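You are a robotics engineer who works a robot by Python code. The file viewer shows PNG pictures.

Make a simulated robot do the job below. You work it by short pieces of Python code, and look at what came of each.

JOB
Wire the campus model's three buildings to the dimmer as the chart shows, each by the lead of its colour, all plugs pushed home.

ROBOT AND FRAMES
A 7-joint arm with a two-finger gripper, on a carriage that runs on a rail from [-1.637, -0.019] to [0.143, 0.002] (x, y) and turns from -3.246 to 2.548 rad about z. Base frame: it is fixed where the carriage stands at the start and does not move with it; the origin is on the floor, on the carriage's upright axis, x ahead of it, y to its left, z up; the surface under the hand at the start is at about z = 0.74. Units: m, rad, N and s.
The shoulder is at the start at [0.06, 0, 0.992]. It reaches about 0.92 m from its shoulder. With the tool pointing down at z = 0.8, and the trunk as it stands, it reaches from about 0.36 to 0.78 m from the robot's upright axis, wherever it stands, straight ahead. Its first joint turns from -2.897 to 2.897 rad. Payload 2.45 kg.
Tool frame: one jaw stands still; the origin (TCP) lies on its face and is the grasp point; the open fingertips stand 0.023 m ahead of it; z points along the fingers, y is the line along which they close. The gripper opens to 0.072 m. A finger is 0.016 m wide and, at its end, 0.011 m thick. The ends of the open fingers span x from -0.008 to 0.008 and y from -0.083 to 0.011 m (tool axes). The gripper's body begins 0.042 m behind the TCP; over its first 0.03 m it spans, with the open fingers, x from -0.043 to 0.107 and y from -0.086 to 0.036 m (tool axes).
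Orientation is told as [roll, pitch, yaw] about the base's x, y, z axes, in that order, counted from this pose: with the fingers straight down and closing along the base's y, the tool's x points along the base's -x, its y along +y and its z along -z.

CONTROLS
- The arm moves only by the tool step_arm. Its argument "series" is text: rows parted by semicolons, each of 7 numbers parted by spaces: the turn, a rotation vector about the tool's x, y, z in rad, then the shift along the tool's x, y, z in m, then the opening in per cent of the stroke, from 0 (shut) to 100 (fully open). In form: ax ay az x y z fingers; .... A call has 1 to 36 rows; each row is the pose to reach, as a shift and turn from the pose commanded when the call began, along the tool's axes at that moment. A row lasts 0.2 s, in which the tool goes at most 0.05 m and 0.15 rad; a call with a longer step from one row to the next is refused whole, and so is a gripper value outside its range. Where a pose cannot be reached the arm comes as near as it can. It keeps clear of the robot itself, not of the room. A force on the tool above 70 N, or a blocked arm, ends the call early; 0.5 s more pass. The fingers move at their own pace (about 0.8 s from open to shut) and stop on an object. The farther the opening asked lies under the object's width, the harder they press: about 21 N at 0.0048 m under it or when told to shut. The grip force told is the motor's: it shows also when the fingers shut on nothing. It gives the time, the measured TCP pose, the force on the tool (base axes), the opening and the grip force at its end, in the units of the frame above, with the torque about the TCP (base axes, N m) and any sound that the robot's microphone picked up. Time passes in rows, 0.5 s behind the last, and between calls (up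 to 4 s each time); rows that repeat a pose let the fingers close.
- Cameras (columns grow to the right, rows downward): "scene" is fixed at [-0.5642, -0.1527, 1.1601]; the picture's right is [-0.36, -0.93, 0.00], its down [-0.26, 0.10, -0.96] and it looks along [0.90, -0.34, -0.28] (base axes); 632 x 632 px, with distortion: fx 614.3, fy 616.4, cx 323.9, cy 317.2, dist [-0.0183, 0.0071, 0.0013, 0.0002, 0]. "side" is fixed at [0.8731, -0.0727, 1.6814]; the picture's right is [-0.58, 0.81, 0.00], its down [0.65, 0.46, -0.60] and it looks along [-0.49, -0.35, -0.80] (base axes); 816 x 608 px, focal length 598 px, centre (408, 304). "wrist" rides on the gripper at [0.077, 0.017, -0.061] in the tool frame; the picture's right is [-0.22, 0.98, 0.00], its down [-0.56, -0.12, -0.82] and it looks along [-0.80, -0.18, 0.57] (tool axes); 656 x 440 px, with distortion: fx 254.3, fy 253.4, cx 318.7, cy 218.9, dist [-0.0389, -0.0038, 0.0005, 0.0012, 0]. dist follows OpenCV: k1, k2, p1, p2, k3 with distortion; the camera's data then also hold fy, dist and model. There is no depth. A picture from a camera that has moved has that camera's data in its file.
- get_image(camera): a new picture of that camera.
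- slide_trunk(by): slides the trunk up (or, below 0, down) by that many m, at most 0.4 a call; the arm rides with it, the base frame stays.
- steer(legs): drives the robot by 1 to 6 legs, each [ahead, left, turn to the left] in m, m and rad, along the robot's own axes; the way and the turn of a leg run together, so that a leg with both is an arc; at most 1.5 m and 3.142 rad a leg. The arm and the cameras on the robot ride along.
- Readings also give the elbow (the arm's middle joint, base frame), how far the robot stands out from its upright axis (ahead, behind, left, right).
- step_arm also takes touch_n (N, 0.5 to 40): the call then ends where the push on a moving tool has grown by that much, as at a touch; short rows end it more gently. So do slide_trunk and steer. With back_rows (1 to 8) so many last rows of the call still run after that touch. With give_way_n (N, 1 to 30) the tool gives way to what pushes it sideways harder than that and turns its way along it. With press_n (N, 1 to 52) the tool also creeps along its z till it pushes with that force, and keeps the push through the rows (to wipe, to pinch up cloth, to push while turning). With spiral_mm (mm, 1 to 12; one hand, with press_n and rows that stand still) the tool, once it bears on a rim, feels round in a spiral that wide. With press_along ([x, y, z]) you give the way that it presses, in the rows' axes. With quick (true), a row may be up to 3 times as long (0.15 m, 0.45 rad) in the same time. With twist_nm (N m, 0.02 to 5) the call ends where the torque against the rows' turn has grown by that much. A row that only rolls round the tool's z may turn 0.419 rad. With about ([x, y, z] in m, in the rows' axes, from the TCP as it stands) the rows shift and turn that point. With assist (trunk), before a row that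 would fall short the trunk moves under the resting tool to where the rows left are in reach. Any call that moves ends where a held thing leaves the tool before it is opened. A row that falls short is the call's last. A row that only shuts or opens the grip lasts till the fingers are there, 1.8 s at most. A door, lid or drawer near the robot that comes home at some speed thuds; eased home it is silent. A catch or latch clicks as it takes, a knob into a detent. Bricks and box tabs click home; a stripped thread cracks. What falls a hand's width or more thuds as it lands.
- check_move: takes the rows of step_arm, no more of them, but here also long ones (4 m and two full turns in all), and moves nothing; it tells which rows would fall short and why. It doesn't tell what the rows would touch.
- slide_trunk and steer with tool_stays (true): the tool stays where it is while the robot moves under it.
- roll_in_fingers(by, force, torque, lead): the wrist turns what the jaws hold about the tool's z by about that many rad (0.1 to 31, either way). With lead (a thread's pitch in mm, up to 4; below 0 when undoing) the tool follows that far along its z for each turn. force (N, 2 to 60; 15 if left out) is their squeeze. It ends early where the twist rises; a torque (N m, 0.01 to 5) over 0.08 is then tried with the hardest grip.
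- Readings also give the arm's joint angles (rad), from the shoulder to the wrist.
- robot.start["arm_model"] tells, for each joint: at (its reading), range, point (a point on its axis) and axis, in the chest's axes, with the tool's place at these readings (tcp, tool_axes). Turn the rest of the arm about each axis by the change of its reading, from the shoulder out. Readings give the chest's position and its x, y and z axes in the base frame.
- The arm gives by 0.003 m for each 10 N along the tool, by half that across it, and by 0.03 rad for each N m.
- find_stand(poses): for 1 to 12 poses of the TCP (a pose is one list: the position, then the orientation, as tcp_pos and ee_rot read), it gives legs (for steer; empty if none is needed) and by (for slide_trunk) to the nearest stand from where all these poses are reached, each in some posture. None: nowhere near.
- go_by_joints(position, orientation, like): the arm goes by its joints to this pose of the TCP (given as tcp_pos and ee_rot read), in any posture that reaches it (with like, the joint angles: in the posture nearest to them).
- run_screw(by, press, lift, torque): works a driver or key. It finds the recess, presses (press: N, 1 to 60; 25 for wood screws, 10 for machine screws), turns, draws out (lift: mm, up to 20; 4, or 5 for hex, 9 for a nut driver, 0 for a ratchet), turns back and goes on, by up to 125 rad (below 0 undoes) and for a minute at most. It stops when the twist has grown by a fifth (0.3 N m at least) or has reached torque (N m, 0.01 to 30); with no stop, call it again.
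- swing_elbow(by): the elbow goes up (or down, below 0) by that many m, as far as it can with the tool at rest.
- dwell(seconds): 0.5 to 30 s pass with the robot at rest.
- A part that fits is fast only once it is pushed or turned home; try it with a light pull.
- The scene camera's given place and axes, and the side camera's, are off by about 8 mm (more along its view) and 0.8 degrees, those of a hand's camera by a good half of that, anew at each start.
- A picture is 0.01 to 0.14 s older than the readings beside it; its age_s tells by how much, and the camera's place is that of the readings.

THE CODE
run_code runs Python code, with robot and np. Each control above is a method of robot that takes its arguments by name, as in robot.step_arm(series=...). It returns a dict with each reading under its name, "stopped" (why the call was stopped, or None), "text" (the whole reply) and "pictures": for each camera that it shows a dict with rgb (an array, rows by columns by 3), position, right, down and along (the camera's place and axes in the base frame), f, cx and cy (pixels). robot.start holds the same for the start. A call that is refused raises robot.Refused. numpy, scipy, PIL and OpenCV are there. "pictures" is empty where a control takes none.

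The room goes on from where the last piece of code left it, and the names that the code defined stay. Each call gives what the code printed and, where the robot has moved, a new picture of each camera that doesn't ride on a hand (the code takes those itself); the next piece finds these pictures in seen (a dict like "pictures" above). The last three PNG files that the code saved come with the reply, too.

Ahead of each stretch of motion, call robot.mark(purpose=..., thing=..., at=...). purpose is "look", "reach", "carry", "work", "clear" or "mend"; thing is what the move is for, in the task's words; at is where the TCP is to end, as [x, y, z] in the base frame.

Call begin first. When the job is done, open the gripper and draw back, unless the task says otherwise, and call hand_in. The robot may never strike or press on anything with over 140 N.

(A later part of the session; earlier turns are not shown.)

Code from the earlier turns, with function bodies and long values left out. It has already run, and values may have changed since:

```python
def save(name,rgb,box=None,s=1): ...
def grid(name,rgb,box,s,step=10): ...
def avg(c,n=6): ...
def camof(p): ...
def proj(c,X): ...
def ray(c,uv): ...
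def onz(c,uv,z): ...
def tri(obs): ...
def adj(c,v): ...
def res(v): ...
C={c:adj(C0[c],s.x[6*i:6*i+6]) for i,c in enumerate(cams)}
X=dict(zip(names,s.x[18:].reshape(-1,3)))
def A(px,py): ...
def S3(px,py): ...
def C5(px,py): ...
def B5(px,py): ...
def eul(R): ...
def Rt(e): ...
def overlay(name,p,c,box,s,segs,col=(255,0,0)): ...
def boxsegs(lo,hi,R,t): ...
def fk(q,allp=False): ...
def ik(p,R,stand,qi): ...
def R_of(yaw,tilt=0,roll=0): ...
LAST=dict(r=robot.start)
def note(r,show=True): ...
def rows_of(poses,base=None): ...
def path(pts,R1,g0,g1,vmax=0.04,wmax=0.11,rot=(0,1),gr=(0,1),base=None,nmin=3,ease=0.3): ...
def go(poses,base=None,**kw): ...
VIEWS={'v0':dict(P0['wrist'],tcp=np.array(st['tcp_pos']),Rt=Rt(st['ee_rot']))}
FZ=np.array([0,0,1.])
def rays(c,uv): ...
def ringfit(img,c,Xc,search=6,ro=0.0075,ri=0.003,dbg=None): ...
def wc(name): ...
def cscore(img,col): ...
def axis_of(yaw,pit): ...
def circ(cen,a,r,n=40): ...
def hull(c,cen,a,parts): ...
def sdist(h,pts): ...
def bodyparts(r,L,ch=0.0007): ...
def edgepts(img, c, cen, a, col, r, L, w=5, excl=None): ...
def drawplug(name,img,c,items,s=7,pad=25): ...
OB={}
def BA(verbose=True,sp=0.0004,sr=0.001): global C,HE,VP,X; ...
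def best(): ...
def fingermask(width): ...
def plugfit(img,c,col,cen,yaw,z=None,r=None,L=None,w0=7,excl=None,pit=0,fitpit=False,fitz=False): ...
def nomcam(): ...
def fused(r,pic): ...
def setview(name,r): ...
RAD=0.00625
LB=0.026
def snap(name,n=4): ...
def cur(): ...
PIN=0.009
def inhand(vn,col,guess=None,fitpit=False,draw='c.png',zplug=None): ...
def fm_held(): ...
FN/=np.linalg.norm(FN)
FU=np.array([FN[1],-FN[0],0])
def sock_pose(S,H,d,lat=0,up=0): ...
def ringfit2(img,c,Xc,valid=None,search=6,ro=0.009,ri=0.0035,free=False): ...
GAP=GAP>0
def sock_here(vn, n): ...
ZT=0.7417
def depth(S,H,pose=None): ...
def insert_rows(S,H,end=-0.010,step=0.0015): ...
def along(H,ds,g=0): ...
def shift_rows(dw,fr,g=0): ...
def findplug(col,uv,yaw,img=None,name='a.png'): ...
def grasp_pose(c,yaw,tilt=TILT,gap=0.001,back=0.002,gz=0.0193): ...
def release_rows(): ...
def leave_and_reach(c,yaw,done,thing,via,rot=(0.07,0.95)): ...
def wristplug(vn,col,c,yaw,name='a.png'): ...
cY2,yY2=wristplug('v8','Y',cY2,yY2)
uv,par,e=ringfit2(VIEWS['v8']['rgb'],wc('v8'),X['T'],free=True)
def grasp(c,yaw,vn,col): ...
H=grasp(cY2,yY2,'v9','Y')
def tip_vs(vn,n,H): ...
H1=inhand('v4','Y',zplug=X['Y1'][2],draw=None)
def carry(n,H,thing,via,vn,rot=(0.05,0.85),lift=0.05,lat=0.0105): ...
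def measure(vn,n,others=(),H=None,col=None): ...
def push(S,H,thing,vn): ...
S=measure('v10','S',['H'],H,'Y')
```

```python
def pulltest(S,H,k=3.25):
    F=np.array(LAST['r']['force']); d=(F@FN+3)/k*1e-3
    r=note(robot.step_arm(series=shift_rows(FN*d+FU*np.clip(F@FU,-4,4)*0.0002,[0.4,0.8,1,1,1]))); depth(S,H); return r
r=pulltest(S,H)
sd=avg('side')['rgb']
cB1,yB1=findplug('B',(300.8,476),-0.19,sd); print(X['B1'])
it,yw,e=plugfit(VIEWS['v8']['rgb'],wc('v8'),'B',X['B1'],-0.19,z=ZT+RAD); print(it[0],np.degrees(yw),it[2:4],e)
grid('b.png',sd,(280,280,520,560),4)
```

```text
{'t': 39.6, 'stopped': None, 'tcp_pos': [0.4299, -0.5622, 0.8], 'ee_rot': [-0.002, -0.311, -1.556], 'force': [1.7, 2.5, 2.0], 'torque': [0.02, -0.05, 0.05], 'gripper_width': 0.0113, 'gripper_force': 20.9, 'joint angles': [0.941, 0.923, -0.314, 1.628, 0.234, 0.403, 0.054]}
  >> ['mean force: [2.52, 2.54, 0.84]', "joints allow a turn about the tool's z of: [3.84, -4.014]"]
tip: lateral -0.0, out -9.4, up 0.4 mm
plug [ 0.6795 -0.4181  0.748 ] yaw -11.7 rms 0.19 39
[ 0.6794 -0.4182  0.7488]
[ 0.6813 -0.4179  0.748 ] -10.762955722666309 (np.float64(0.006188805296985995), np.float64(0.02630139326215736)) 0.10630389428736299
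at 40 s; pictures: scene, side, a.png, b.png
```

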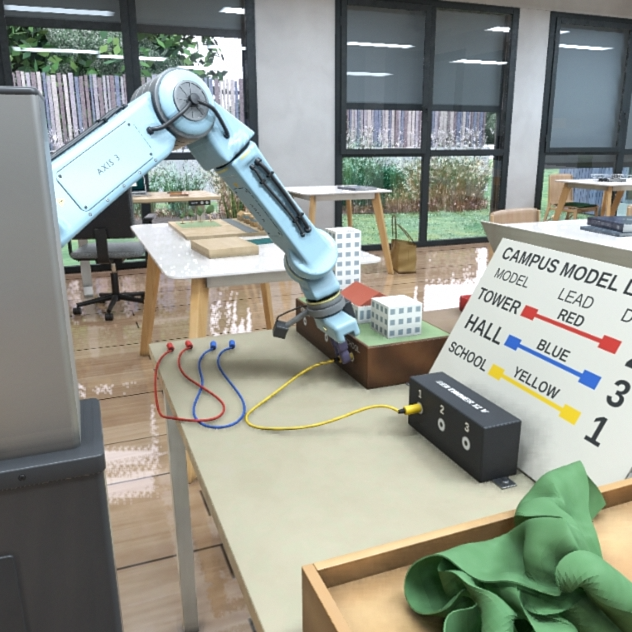

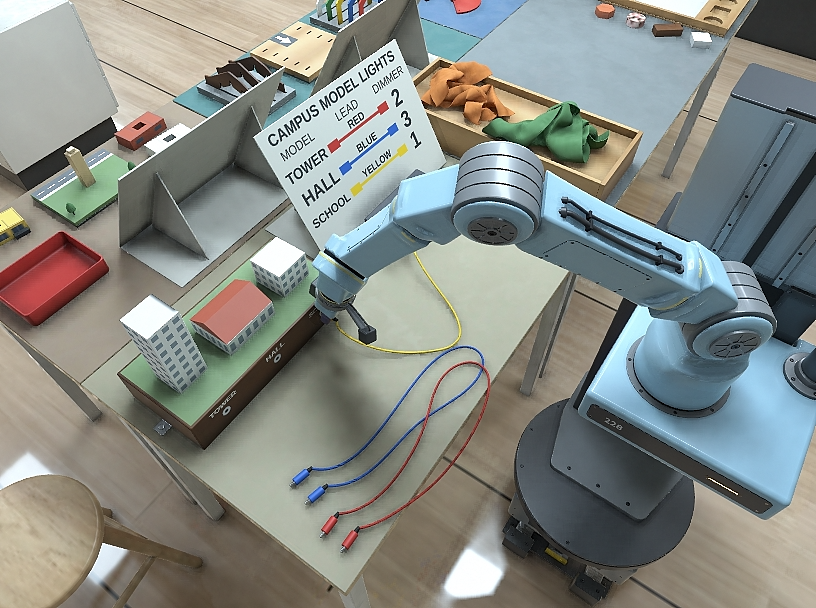

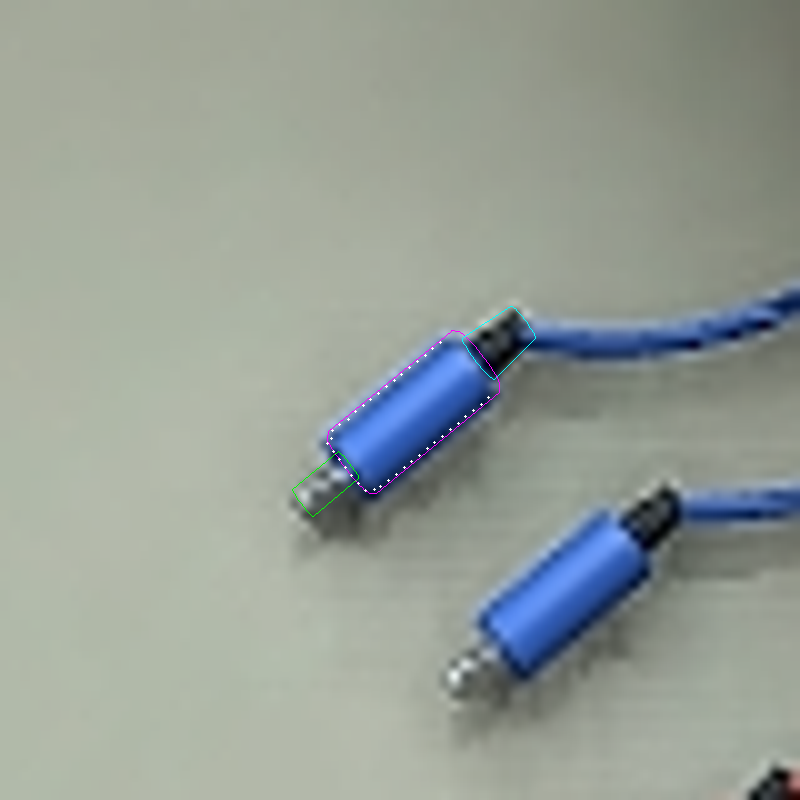

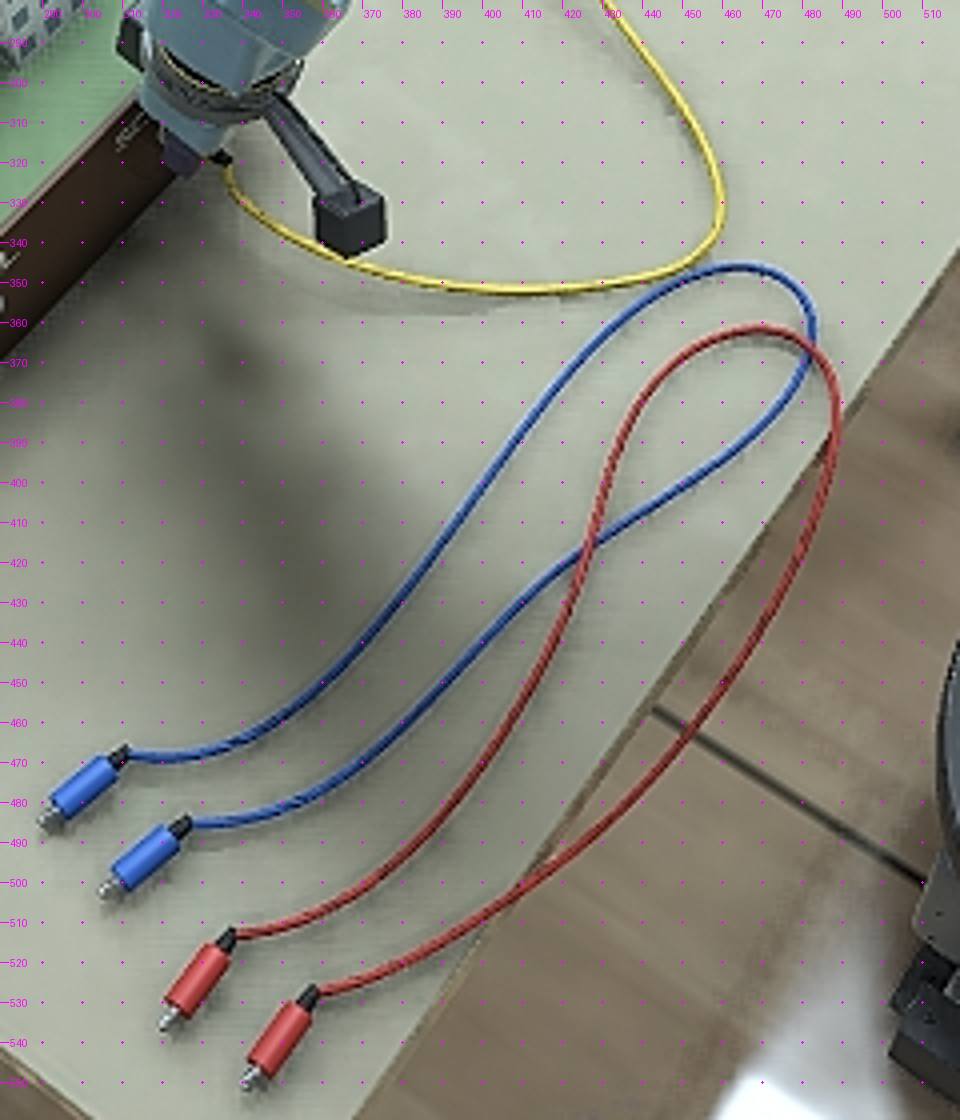

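```python
r=note(robot.step_arm(series=shift_rows(FN*0.0022+FU*0.0008,[1,1,1]))); depth(S,H)
```

```text
{'t': 40.3, 'stopped': None, 'tcp_pos': [0.4299, -0.562, 0.7998], 'ee_rot': [-0.002, -0.318, -1.557], 'force': [0.9, -4.9, 2.1], 'torque': [-0.1, -0.03, 0.08], 'gripper_width': 0.0113, 'gripper_force': 20.9, 'joint angles': [0.937, 0.922, -0.316, 1.634, 0.237, 0.391, 0.059]}
  >> ['mean force: [1.62, -5.27, 1.02]', "joints allow a turn about the tool's z of: [3.84, -4.014]"]
tip: lateral -0.1, out -9.0, up 0.2 mm
at 40 s; pictures: scene, side
```

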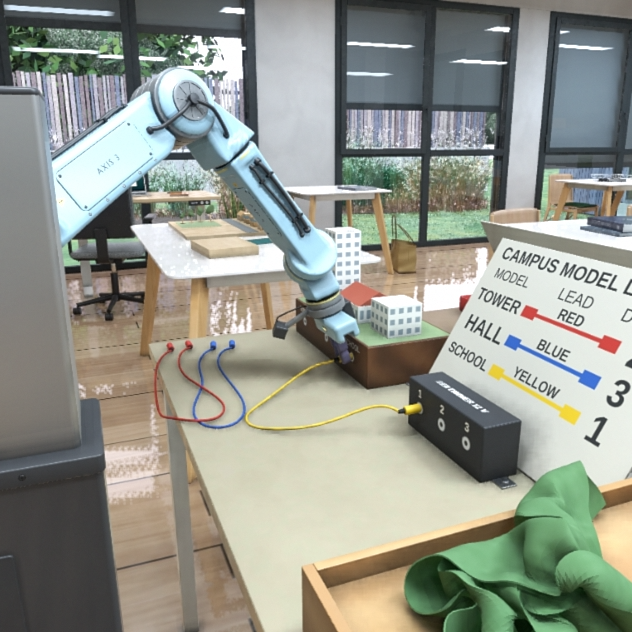

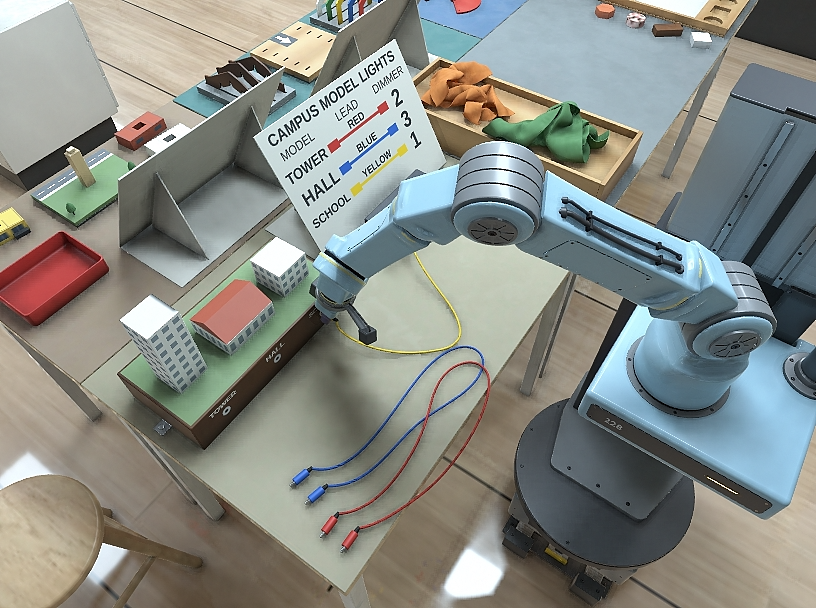

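```python
ZT=0.7418
def release_rows():
    p,R=cur(); F=np.array(LAST['r']['force']); b=FN*min(0,F@FN)/2.8*1e-3
    rel=[(p+b+FU*0.0005,R,30),(p+b+FU*0.0025,R,36)]
    return rel,(rel[-1][0],R)
cB1=np.array([0.6808,-0.418,ZT+RAD]); yB1=np.radians(-10.8)
leave_and_reach(cB1,yB1,'yellow plug in the school socket','blue lead, first plug',[(0.52,-0.48,0.86)],rot=(0.1,0.97))
v=snap('v12'); save('b.png',v['rgb'],s=2)
cB1,yB1=wristplug('v12','B',cB1,yB1)
grid('c.png',avg('scene')['rgb'],(290,310,400,400),9)
```

```text
{'t': 41.1, 'stopped': None, 'tcp_pos': [0.4327, -0.5615, 0.7962], 'ee_rot': [0.002, -0.309, -1.554], 'force': [-1.0, -0.3, -0.2], 'torque': [-0.01, 0.04, -0.01], 'gripper_width': 0.0256, 'gripper_force': 0.0, 'joint angles': [0.941, 0.927, -0.311, 1.625, 0.236, 0.403, 0.056]}
  >> ["joints allow a turn about the tool's z of: [3.84, -4.014]"]
18 every row is in reach
{'t': 45.0, 'stopped': None, 'tcp_pos': [0.6671, -0.405, 0.8004], 'ee_rot': [-0.004, -0.307, -0.193], 'force': [1.1, 0.4, -0.4], 'torque': [-0.02, -0.03, 0.02], 'gripper_width': 0.0256, 'gripper_force': 0.0, 'joint angles': [0.899, 0.932, 0.218, 1.566, -0.138, 0.457, -0.691]}
  >> ["joints allow a turn about the tool's z of: [4.887, -2.967]"]
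[ 0.6662 -0.4049  0.8006]
v12 tcp [ 0.6665 -0.4056  0.8009] eul [-0.0044 -0.3075 -0.1935] spread mm [1.5 0.6 0.6]
free size [ 0.681  -0.4173  0.748 ] -11.1 [0.0063 0.0258] 0.13
at 45 s; pictures: scene, side, b.png, a.png, c.png
```

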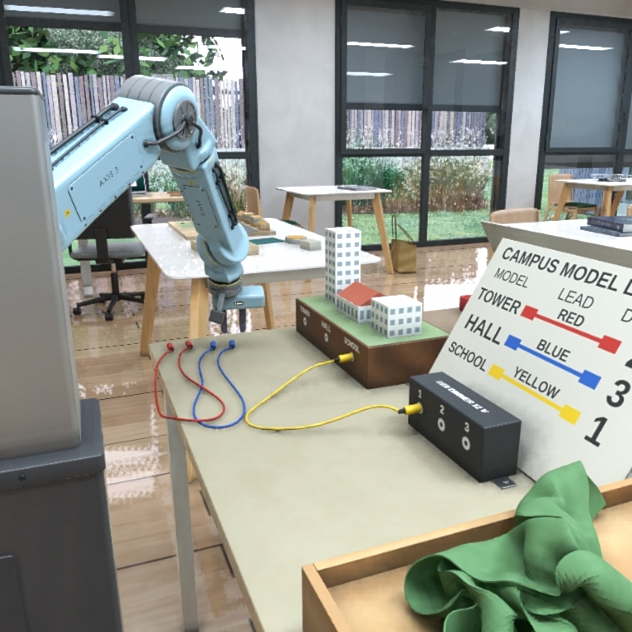

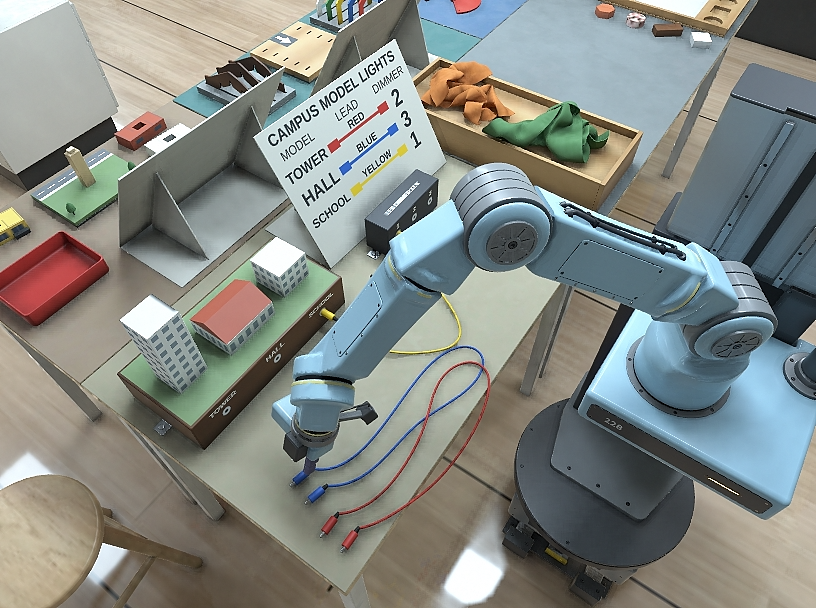

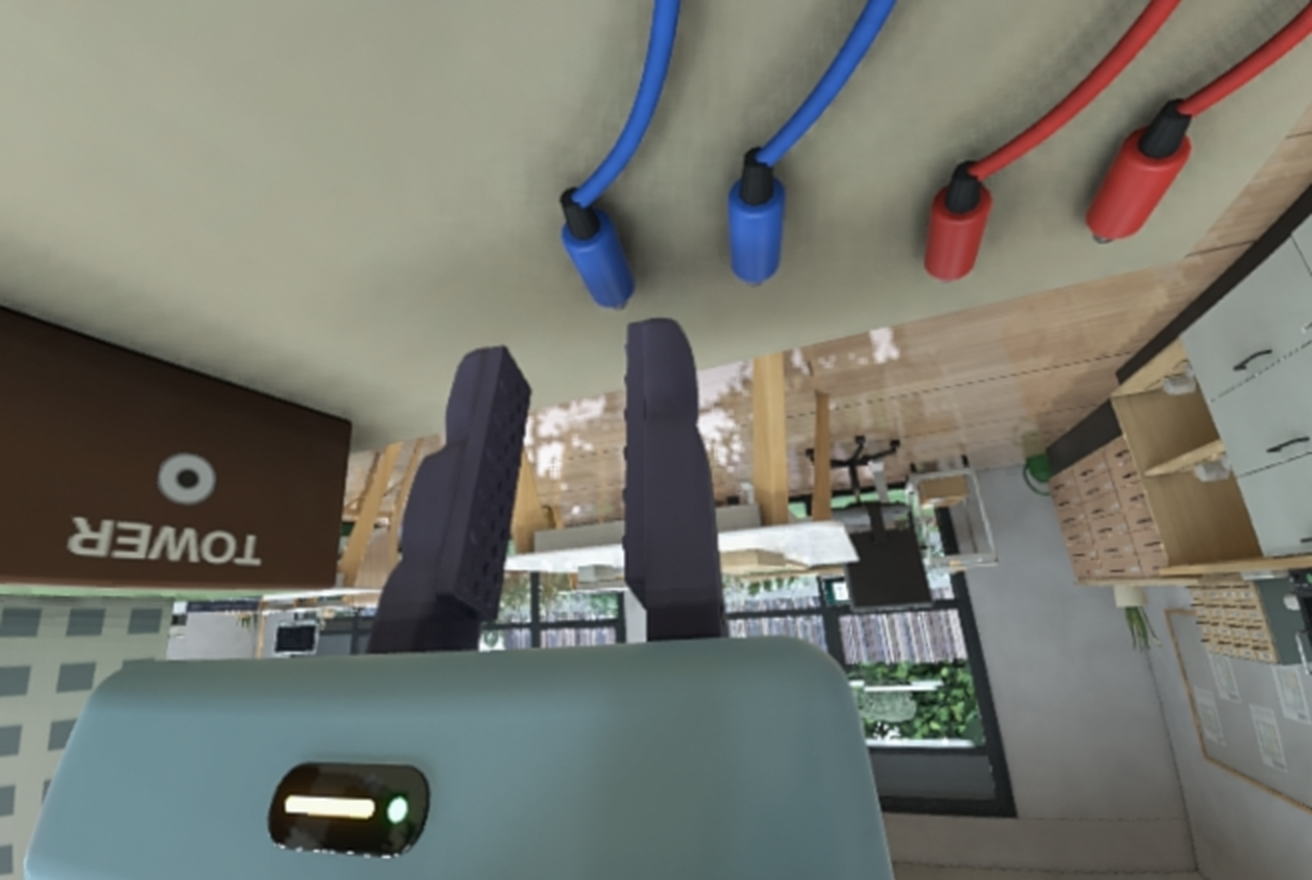

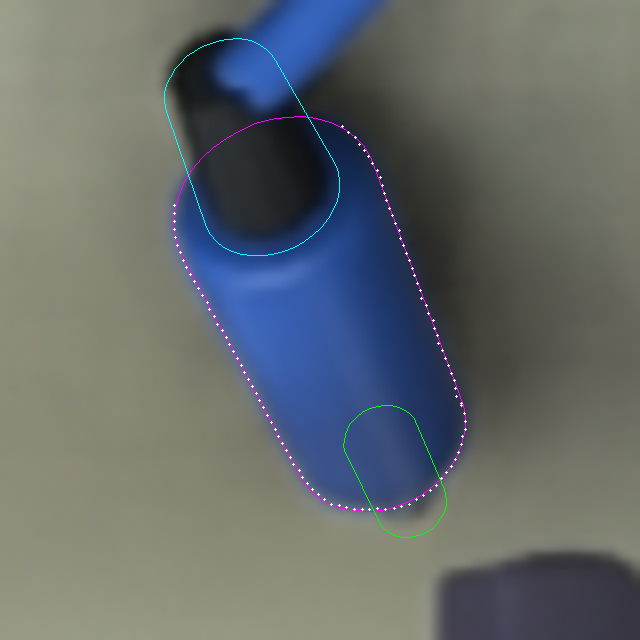

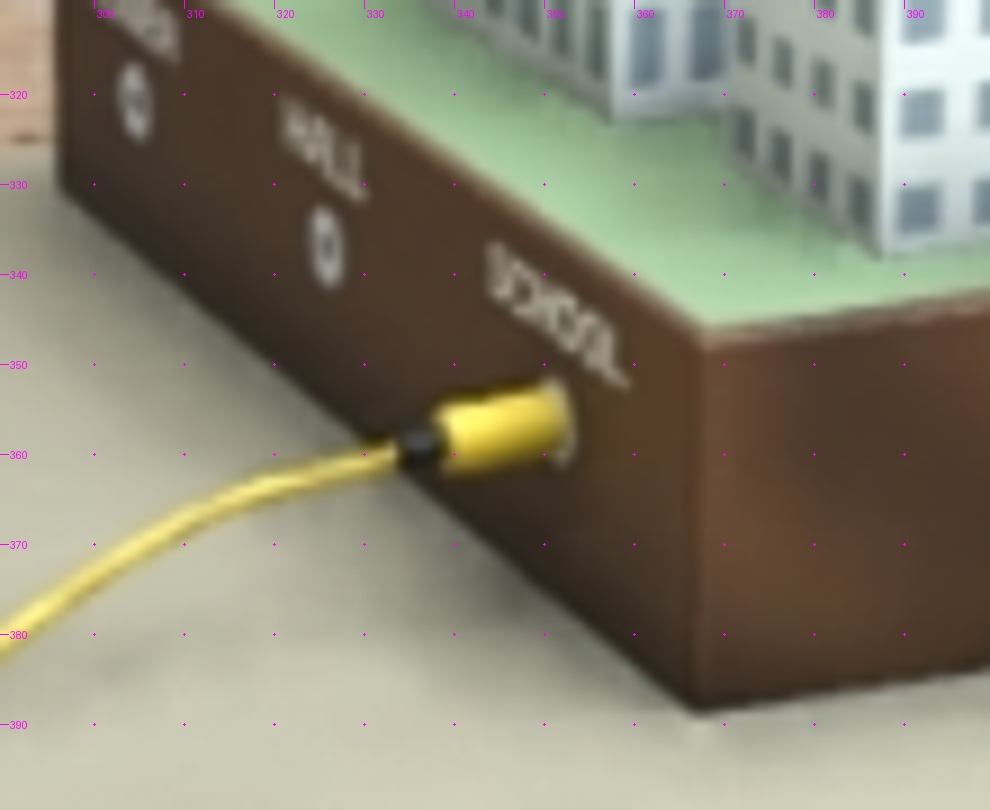

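```python
H=grasp(cB1,yB1,'v13','B')
```

```text
{'t': 47.6, 'stopped': None, 'tcp_pos': [0.6735, -0.4092, 0.7635], 'ee_rot': [-0.001, -0.313, -0.188], 'force': [0.3, -0.5, -0.2], 'torque': [-0.02, 0.01, 0.01], 'gripper_width': 0.0116, 'gripper_force': 20.9, 'joint angles': [0.899, 1.016, 0.223, 1.515, -0.134, 0.419, -0.695]}
  >> ['mean force: [0.22, -0.3, 0.04]', "joints allow a turn about the tool's z of: [4.887, -2.967]"]
aim [ 0.6736 -0.4093  0.7656]
v13 tcp [ 0.675  -0.4106  0.7646] eul [ 0.0001 -0.3138 -0.1878] spread mm [1.5 1.4 1.1]
in hand: centre [-0.0011 -0.0056  0.0177] axis [-0.9512 -0.0042  0.3087] tip [-0.022  -0.0057  0.0245] rms 0.16 56
axis y -0.004186794842682962
at 48 s; pictures: scene, side, c.png
```

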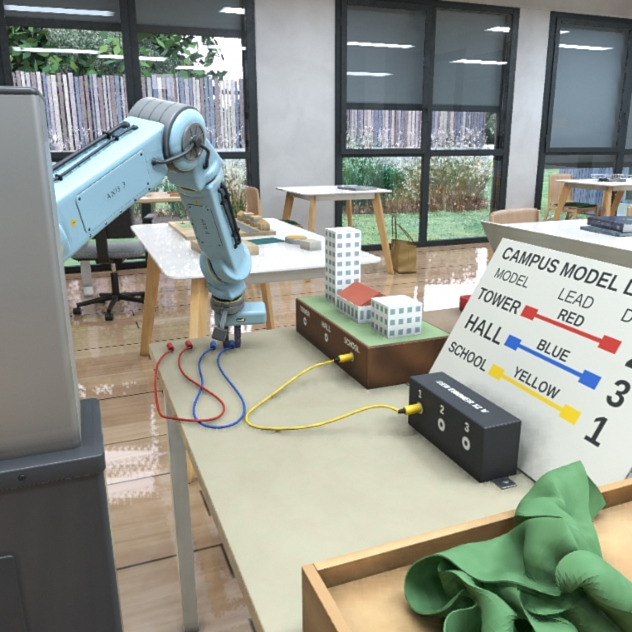

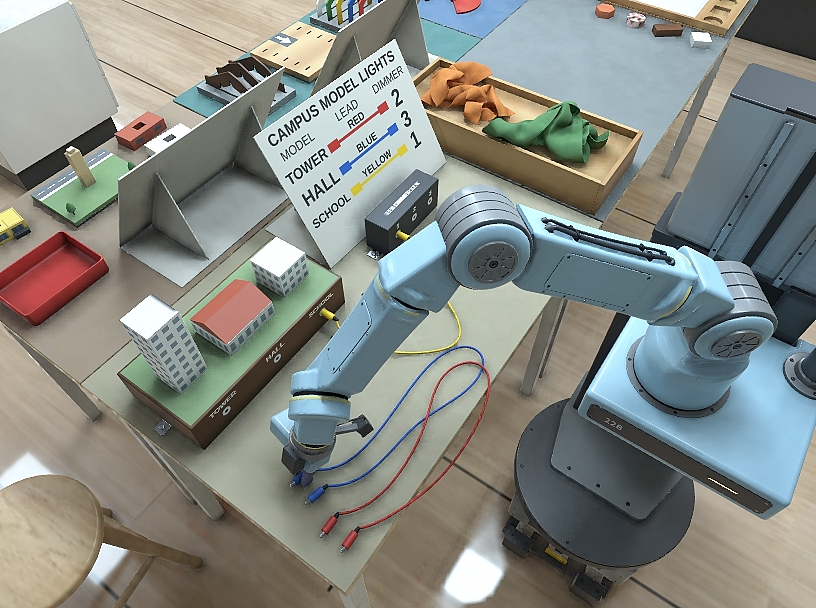

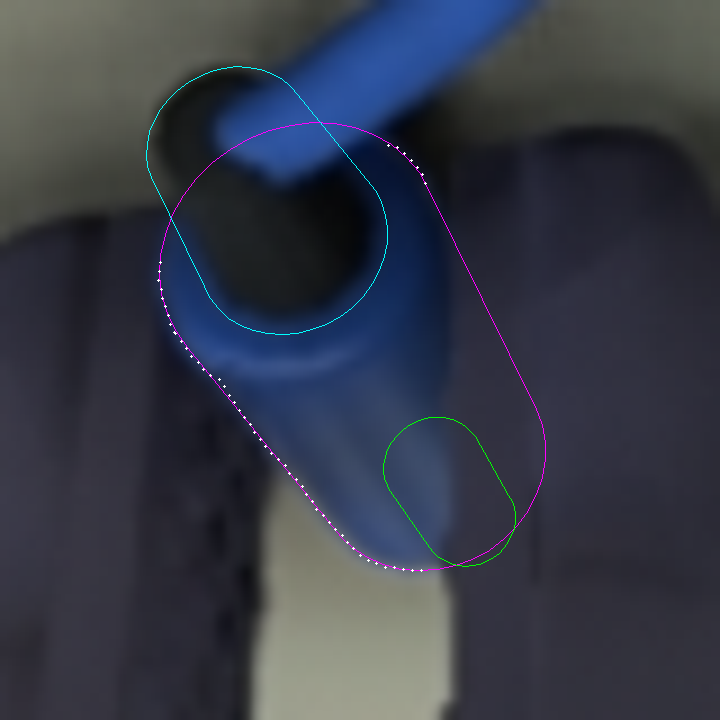

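```python
def addplugs(vns,lst):
    for n,c0,y0 in lst:
        X[n]=np.array(c0)
        for vn in vns:
            u=proj(wc(vn),X[n])[0]
            if not(25<u[0]<630 and 25<u[1]<300): continue
            it,yw,e=plugfit(VIEWS[vn]['rgb'],wc(vn),n[0],X[n],y0,z=ZT+RAD,excl=fingermask(0.026),w0=7); print(n,vn,it[0],np.degrees(yw).round(1),np.round(it[2:4],4),round(e,2))
            if e<0.3: OB[n,vn]=(proj(wc(vn),it[0])[0],0.4); X[n]=it[0]
def addring(vns,n):
    for vn in vns:
        uv,par,e=ringfit2(VIEWS[vn]['rgb'],wc(vn),X[n],free=True); print(n,vn,uv-proj(wc(vn),X[n])[0],par,round(e,2))
        if e<0.16: OB[n,vn]=(uv,0.3)
addplugs(['v8','v12','v13'],[('B2b',X['B2'],-0.19),('R1b',X['R1'],0.02),('R2b',X['R2'],0.02)]); addring(['v12','v13'],'T')
BA(verbose=False,sp=0.0006,sr=0.0008)
def refine_inhand(vn,col,ref):
    dz=C[vn]['t'][2]-wc(vn)['t'][2]; zp=np.mean([X[n][2] for n in ref]); print('dz',dz,'plug z',zp)
    ct,at=inhand(vn,col,zplug=zp-dz); at=np.array([at[0],0,at[2]]); return ct,at/np.linalg.norm(at)
H=refine_inhand('v13','B',['B2b','R1b'])
print('Y2 again',inhand('v9','Y',zplug=ZT+RAD,draw=None))
```

```text
B2b v8 [ 0.6888 -0.379   0.748 ] -11.3 [0.0061 0.0262] 0.08
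B2b v12 [ 0.6886 -0.3786  0.748 ] -11.4 [0.0062 0.026 ] 0.12
B2b v13 [ 0.6875 -0.3794  0.748 ] -11.4 [0.0062 0.0257] 0.12
R1b v8 [ 0.713  -0.3315  0.748 ] 1.4 [0.0061 0.0265] 0.1
R1b v12 [ 0.7129 -0.3312  0.748 ] 1.4 [0.0062 0.0261] 0.1
R1b v13 [ 0.7117 -0.3324  0.748 ] 1.5 [0.0062 0.0252] 0.13
R2b v8 [ 0.7122 -0.2921  0.748 ] 1.9 [0.0062 0.026 ] 0.08
R2b v12 [ 0.712 -0.292  0.748] 1.4 [0.0063 0.026 ] 0.09
R2b v13 [ 0.7109 -0.2933  0.748 ] 1.2 [0.0062 0.0261] 0.12
T v12 [ 2.0399 -0.6777] [0.9586 8.709  3.5652] 0.09
T v13 [ 1.2291 -0.9772] [1.0579 8.6831 3.5749] 0.08
cost 45.286091715457246 355 HE [ 0.0007 -0.0039  0.0019  0.0009  0.0027  0.0031] sd [0.0003 0.0007 0.0005 0.0011 0.0013 0.0012] fing [-0.0002 -0.001  -0.0006]
cam in tool [ 0.0773  0.018  -0.0571]
table 0.7416775572667264
D1 [ 0.1795 -0.5877  0.7826] [0.0004 0.0005 0.0009] 
D2 [ 0.1196 -0.5885  0.7826] [0.0004 0.0005 0.0009] 
D3 [ 0.0597 -0.5892  0.7825] [0.0006 0.0005 0.0009] 
H [ 0.5498 -0.583   0.7826] [0.0004 0.0005 0.0009] 
S [ 0.4249 -0.5846  0.7824] [0.0004 0.0005 0.0009] 
T [ 0.6746 -0.5813  0.7827] [0.0005 0.0006 0.0008] 
dz 0.0004221741873655649 plug z 0.7480482843367028
in hand: centre [-0.0015 -0.0059  0.0183] axis [-0.9511 -0.0083  0.3086] tip [-0.0225 -0.0061  0.0251] rms 0.2 56
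in hand: centre [-0.0029 -0.0056  0.0187] axis [-0.9513  0.008   0.3081] tip [-0.0238 -0.0055  0.0255] rms 0.11 55
Y2 again (array([-0.0029, -0.0056,  0.0187]), array([-0.9513,  0.008 ,  0.3081]))
at 48 s; pictures: c.png
```

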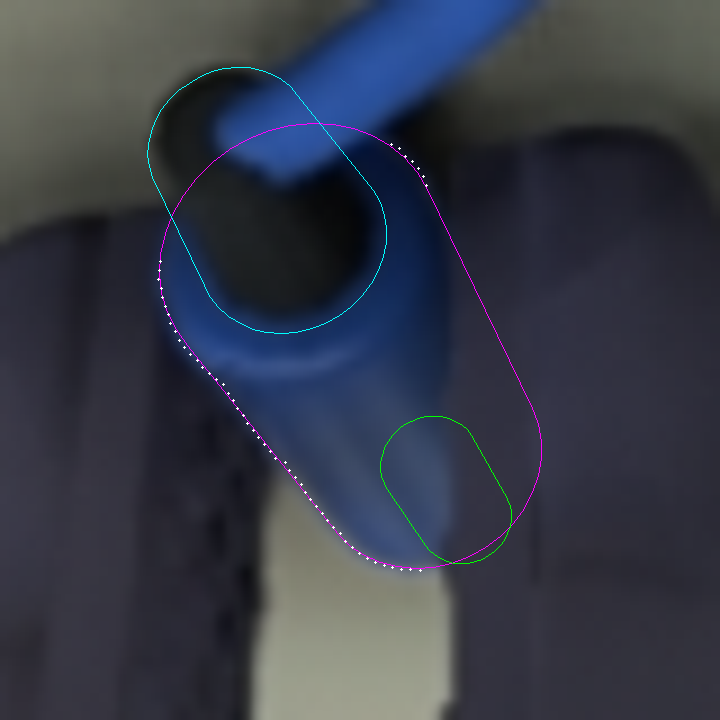

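```python
def plan_carry(n,H,via,rot=(0.05,0.85),lift=0.05,lat=0.012,near=(0.015,0.025,0.008)):
    pp,Rp=sock_pose(X[n],H,0.016,lat=lat,up=0.001); p,R=cur()
    ps=path([p+[0,0,lift]]+via+[pp+FU*near[0]+FN*near[1]+FZ*near[2],pp],Rp,0,0,vmax=0.042,wmax=0.14,rot=rot,ease=0.25)
    t=robot.check_move(series=rows_of(ps))['text']; print(len(ps),t); assert 'every row' in t
    q=np.array(LAST['r']['joint angles'])
    for x in ps:
        q,e=ik(x[0],x[1],(0.1365,0.002,0.002,0),q); print(x[0],round(eul(x[1])[2],2),q.round(2))
    return ps
def do_carry(ps,n,H,thing,vn):
    robot.mark(purpose='carry',thing=thing,at=[float(x) for x in sock_pose(X[n],H,-PIN)[0]])
    go(ps); print('aim',ps[-1][0]); v=snap(vn); save('a.png',v['rgb'],s=2); grid('b.png',v['rgb'],(220,110,380,250),7)
ps=plan_carry('D3',H,[(0.52,-0.46,0.85),(0.25,-0.51,0.85),(0.11,-0.515,0.84)],near=(0.008,0.015,0.008),rot=(0.05,0.7))
```

```text
26 every row is in reach
[ 0.6749 -0.4106  0.7672] -0.19 [ 0.9   1.01  0.22  1.51 -0.14  0.43 -0.7 ]
[ 0.6738 -0.411   0.7749] -0.19 [ 0.9   1.    0.22  1.52 -0.14  0.44 -0.7 ]
[ 0.669  -0.4125  0.7868] -0.19 [ 0.91  0.97  0.23  1.53 -0.14  0.45 -0.71]
[ 0.6574 -0.416   0.8003] -0.2 [ 0.93  0.94  0.23  1.56 -0.14  0.46 -0.71]
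[ 0.6385 -0.4218  0.8126] -0.25 [ 0.96  0.9   0.23  1.61 -0.12  0.45 -0.7 ]
[ 0.6129 -0.4293  0.8229] -0.32 [ 0.99  0.85  0.21  1.67 -0.09  0.42 -0.67]
[ 0.5814 -0.4382  0.831 ] -0.42 [ 1.02  0.81  0.18  1.73 -0.06  0.38 -0.62]
[ 0.5493 -0.4469  0.8367] -0.54 [ 1.05  0.77  0.15  1.79 -0.02  0.34 -0.57]
[ 0.5169 -0.4552  0.8408] -0.67 [ 1.07  0.74  0.11  1.85  0.03  0.31 -0.51]
[ 0.4842 -0.4631  0.8439] -0.8 [ 1.09  0.71  0.07  1.89  0.07  0.27 -0.45]
[ 0.4513 -0.4704  0.8462] -0.93 [ 1.11  0.69  0.02  1.93  0.11  0.25 -0.39]
[ 0.4183 -0.4774  0.8478] -1.07 [ 1.13  0.67 -0.03  1.97  0.16  0.22 -0.34]
[ 0.3852 -0.4839  0.8487] -1.19 [ 1.15  0.66 -0.07  1.99  0.19  0.21 -0.29]
[ 0.352  -0.4899  0.8492] -1.31 [ 1.18  0.65 -0.1   2.01  0.22  0.2  -0.26]
[ 0.3187 -0.4955  0.8491] -1.41 [ 1.22  0.65 -0.13  2.02  0.25  0.19 -0.23]
[ 0.2854 -0.5006  0.8486] -1.5 [ 1.27  0.65 -0.15  2.03  0.26  0.19 -0.22]
[ 0.2519 -0.505   0.8478] -1.56 [ 1.35  0.65 -0.14  2.03  0.27  0.18 -0.23]
[ 0.2184 -0.5087  0.8464] -1.56 [ 1.45  0.65 -0.09  2.03  0.25  0.18 -0.29]
[ 0.1849 -0.5119  0.844 ] -1.56 [ 1.56  0.66 -0.05  2.02  0.23  0.18 -0.35]
[ 0.1515 -0.5148  0.8397] -1.56 [ 1.67  0.68 -0.01  2.    0.21  0.18 -0.4 ]
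[ 0.124  -0.5181  0.8328] -1.56 [ 1.75  0.7   0.02  1.98  0.19  0.18 -0.45]
[ 0.1033 -0.5227  0.8231] -1.56 [ 1.8   0.73  0.05  1.95  0.18  0.18 -0.48]
[ 0.0897 -0.5292  0.8131] -1.56 [ 1.84  0.77  0.06  1.92  0.17  0.19 -0.5 ]
[ 0.0819 -0.5363  0.8056] -1.56 [ 1.85  0.79  0.06  1.88  0.16  0.19 -0.51]
[ 0.0781 -0.5418  0.8017] -1.56 [ 1.86  0.81  0.06  1.86  0.16  0.2  -0.51]
[ 0.077  -0.5438  0.8005] -1.56 [ 1.86  0.81  0.06  1.85  0.16  0.21 -0.51]
at 48 s; pictures: scene, side
```

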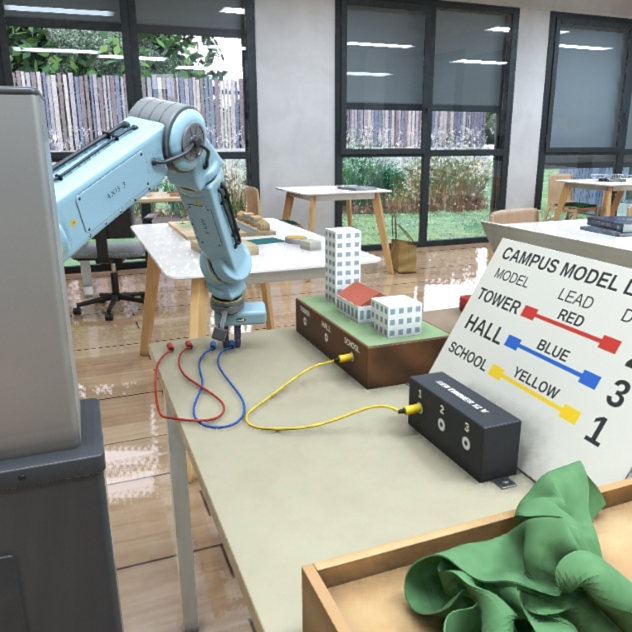

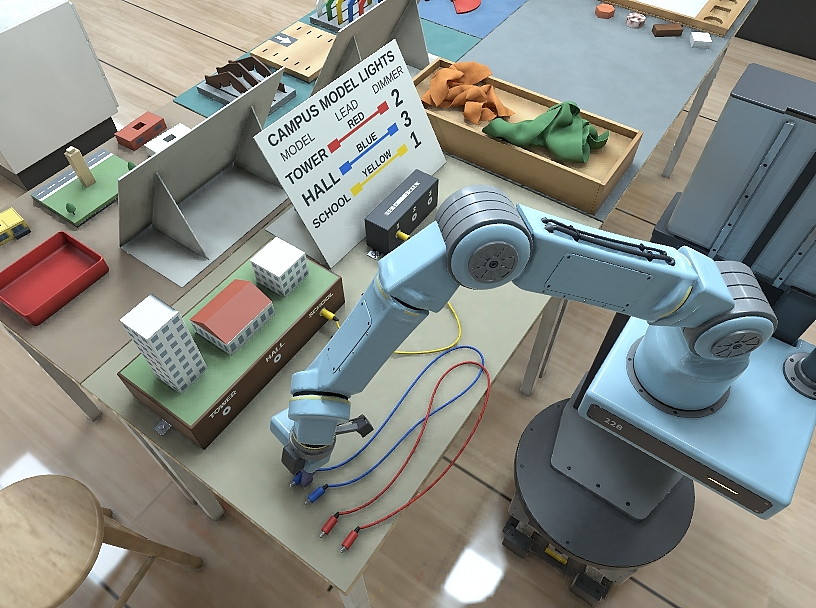

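```python
do_carry(ps,'D3',H,'blue plug to dimmer socket 3','v14')
```

```text
{'t': 53.1, 'stopped': None, 'tcp_pos': [0.0752, -0.5421, 0.7965], 'ee_rot': [0.009, -0.312, -1.559], 'force': [0.2, -0.6, -0.3], 'torque': [0.02, 0.03, 0.02], 'gripper_width': 0.0116, 'gripper_force': 20.9, 'joint angles': [1.878, 0.82, 0.08, 1.854, 0.133, 0.201, -0.499]}
  >> ["joints allow a turn about the tool's z of: [4.712, -3.665]"]
aim [ 0.077  -0.5438  0.8005]
v14 tcp [ 0.0754 -0.5419  0.7971] eul [ 0.0084 -0.3115 -1.5591] spread mm [0.9 0.4 0.6]
at 53 s; pictures: scene, side, a.png, b.png
```

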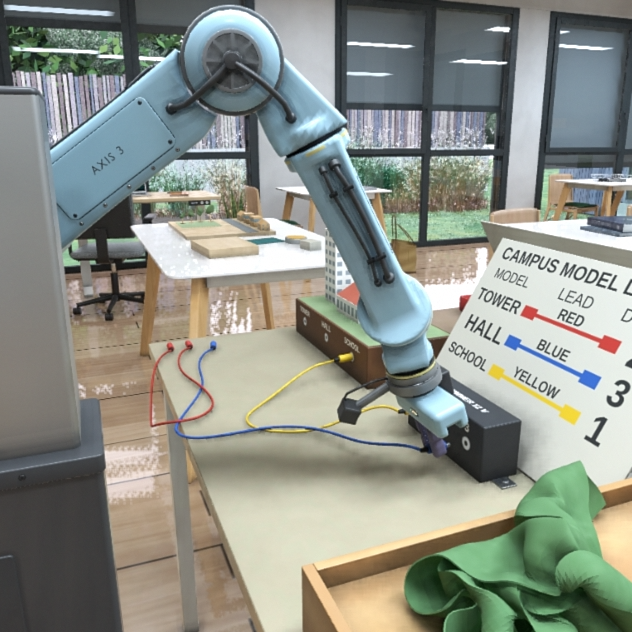

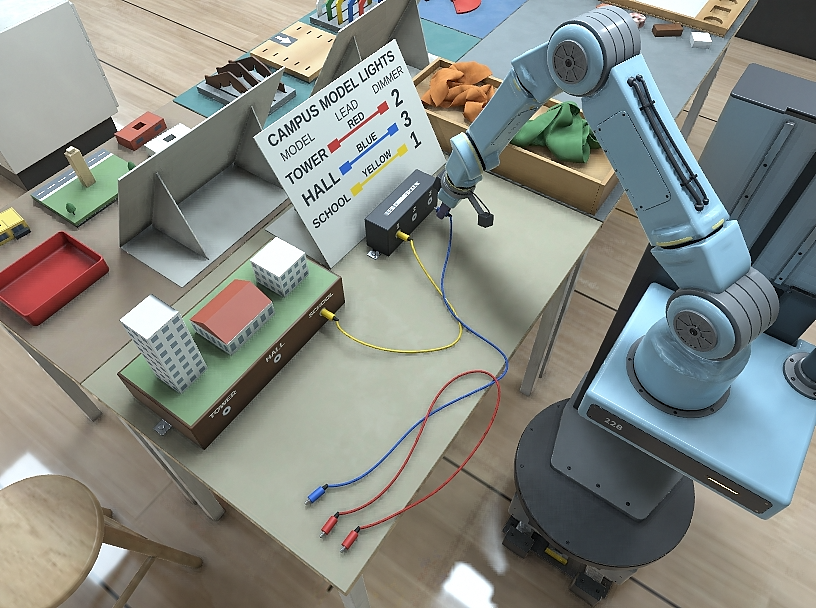

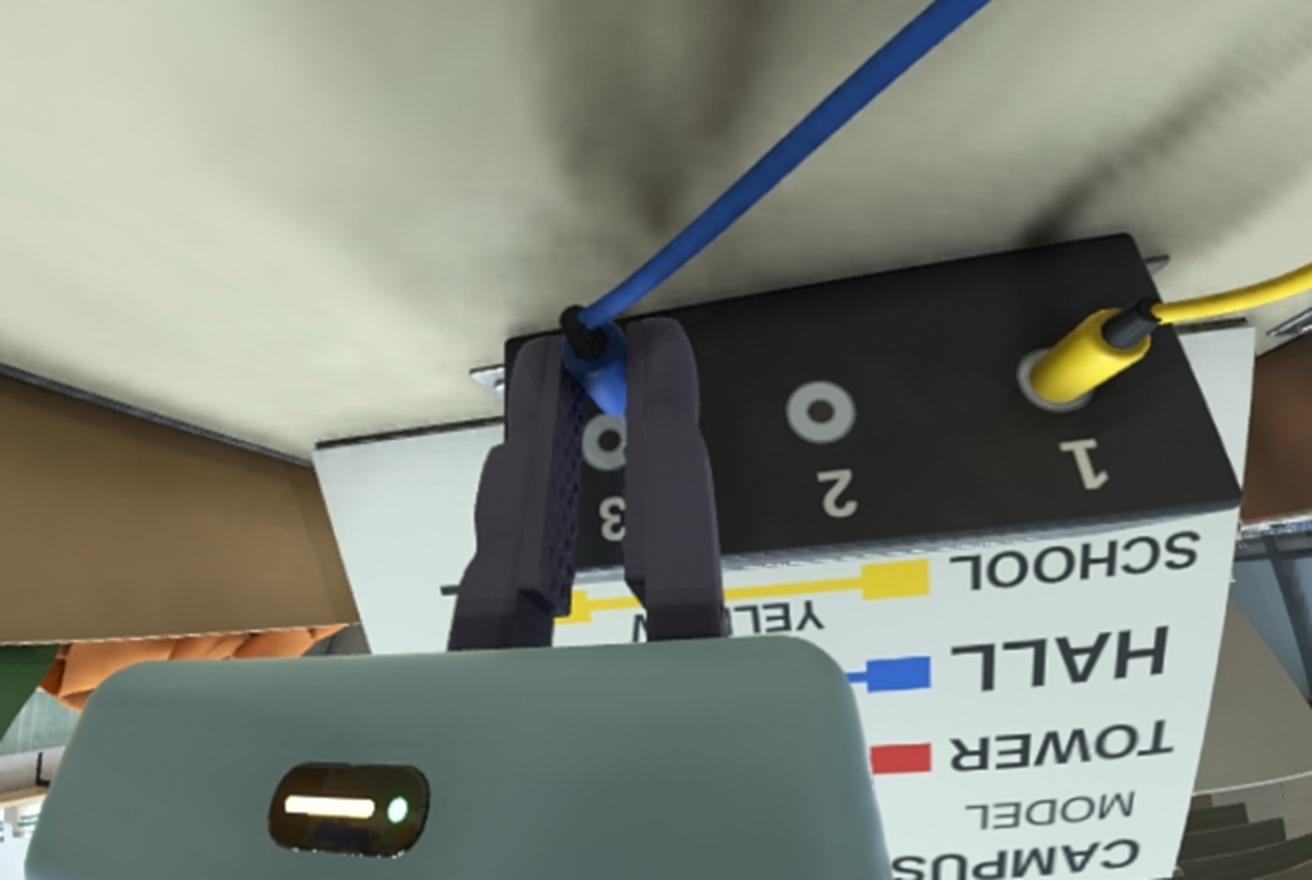

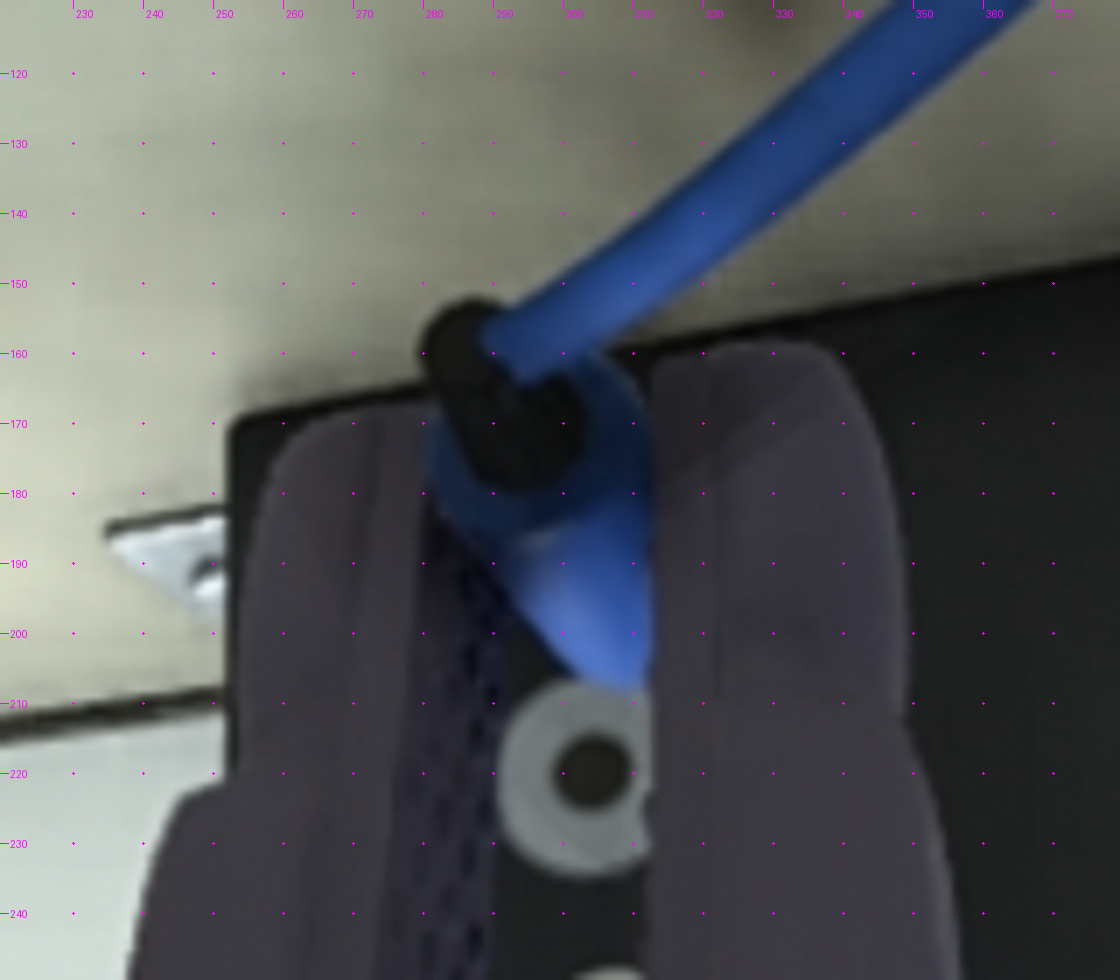

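```python
S=measure('v14','D3',['D2'],H,'B')
r=push(S,H,'push blue plug home in dimmer socket 3','v15')
```

```text
D3 [304.3114 219.7857] [0.4378 0.58  ] [0.9575] 0.14
D2 [409.7739 205.2819] [0.2262 0.7258] [1.0333 8.7541 3.4475] 0.07
cost 48.05033550205238 365 HE [ 0.0007 -0.0039  0.0018  0.0009  0.0027  0.0029] sd [0.0003 0.0007 0.0005 0.001  0.0012 0.0011] fing [-0.0002 -0.001  -0.0006]
cam in tool [ 0.0774  0.0181 -0.0571]
table 0.7416970215195091
D1 [ 0.1795 -0.5877  0.7827] [0.0003 0.0005 0.0008] 
D2 [ 0.1196 -0.5884  0.7827] [0.0003 0.0004 0.0008] 
D3 [ 0.0598 -0.5891  0.7826] [0.0004 0.0005 0.0008] 
H [ 0.5498 -0.5829  0.7826] [0.0004 0.0005 0.0008] 
S [ 0.4249 -0.5846  0.7825] [0.0004 0.0005 0.0008] 
T [ 0.6746 -0.5813  0.7827] [0.0005 0.0006 0.0008] 
in hand: centre [-0.0014 -0.0059  0.0183] axis [-0.9511 -0.0151  0.3085] tip [-0.0223 -0.0062  0.0251] rms 0.19 48
socket [ 0.0599 -0.5893  0.7829]
tip: lateral 10.4, out 18.1, up -2.8 mm
{'t': 56.3, 'stopped': None, 'tcp_pos': [0.0651, -0.5689, 0.8004], 'ee_rot': [0.005, -0.308, -1.565], 'force': [1.6, 12.8, -0.7], 'torque': [0.21, -0.04, 0.02], 'gripper_width': 0.0116, 'gripper_force': 20.6, 'joint angles': [1.854, 0.855, 0.045, 1.738, 0.106, 0.298, -0.504]}
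  >> ["joints allow a turn about the tool's z of: [4.712, -3.491]", 'heard: snap']
v15 tcp [ 0.0654 -0.5693  0.8012] eul [ 0.0035 -0.307  -1.5661] spread mm [0.8 0.4 0.8]
tip: lateral -0.3, out -9.0, up 0.8 mm
at 56 s; pictures: scene, side, c.png, b.png
```

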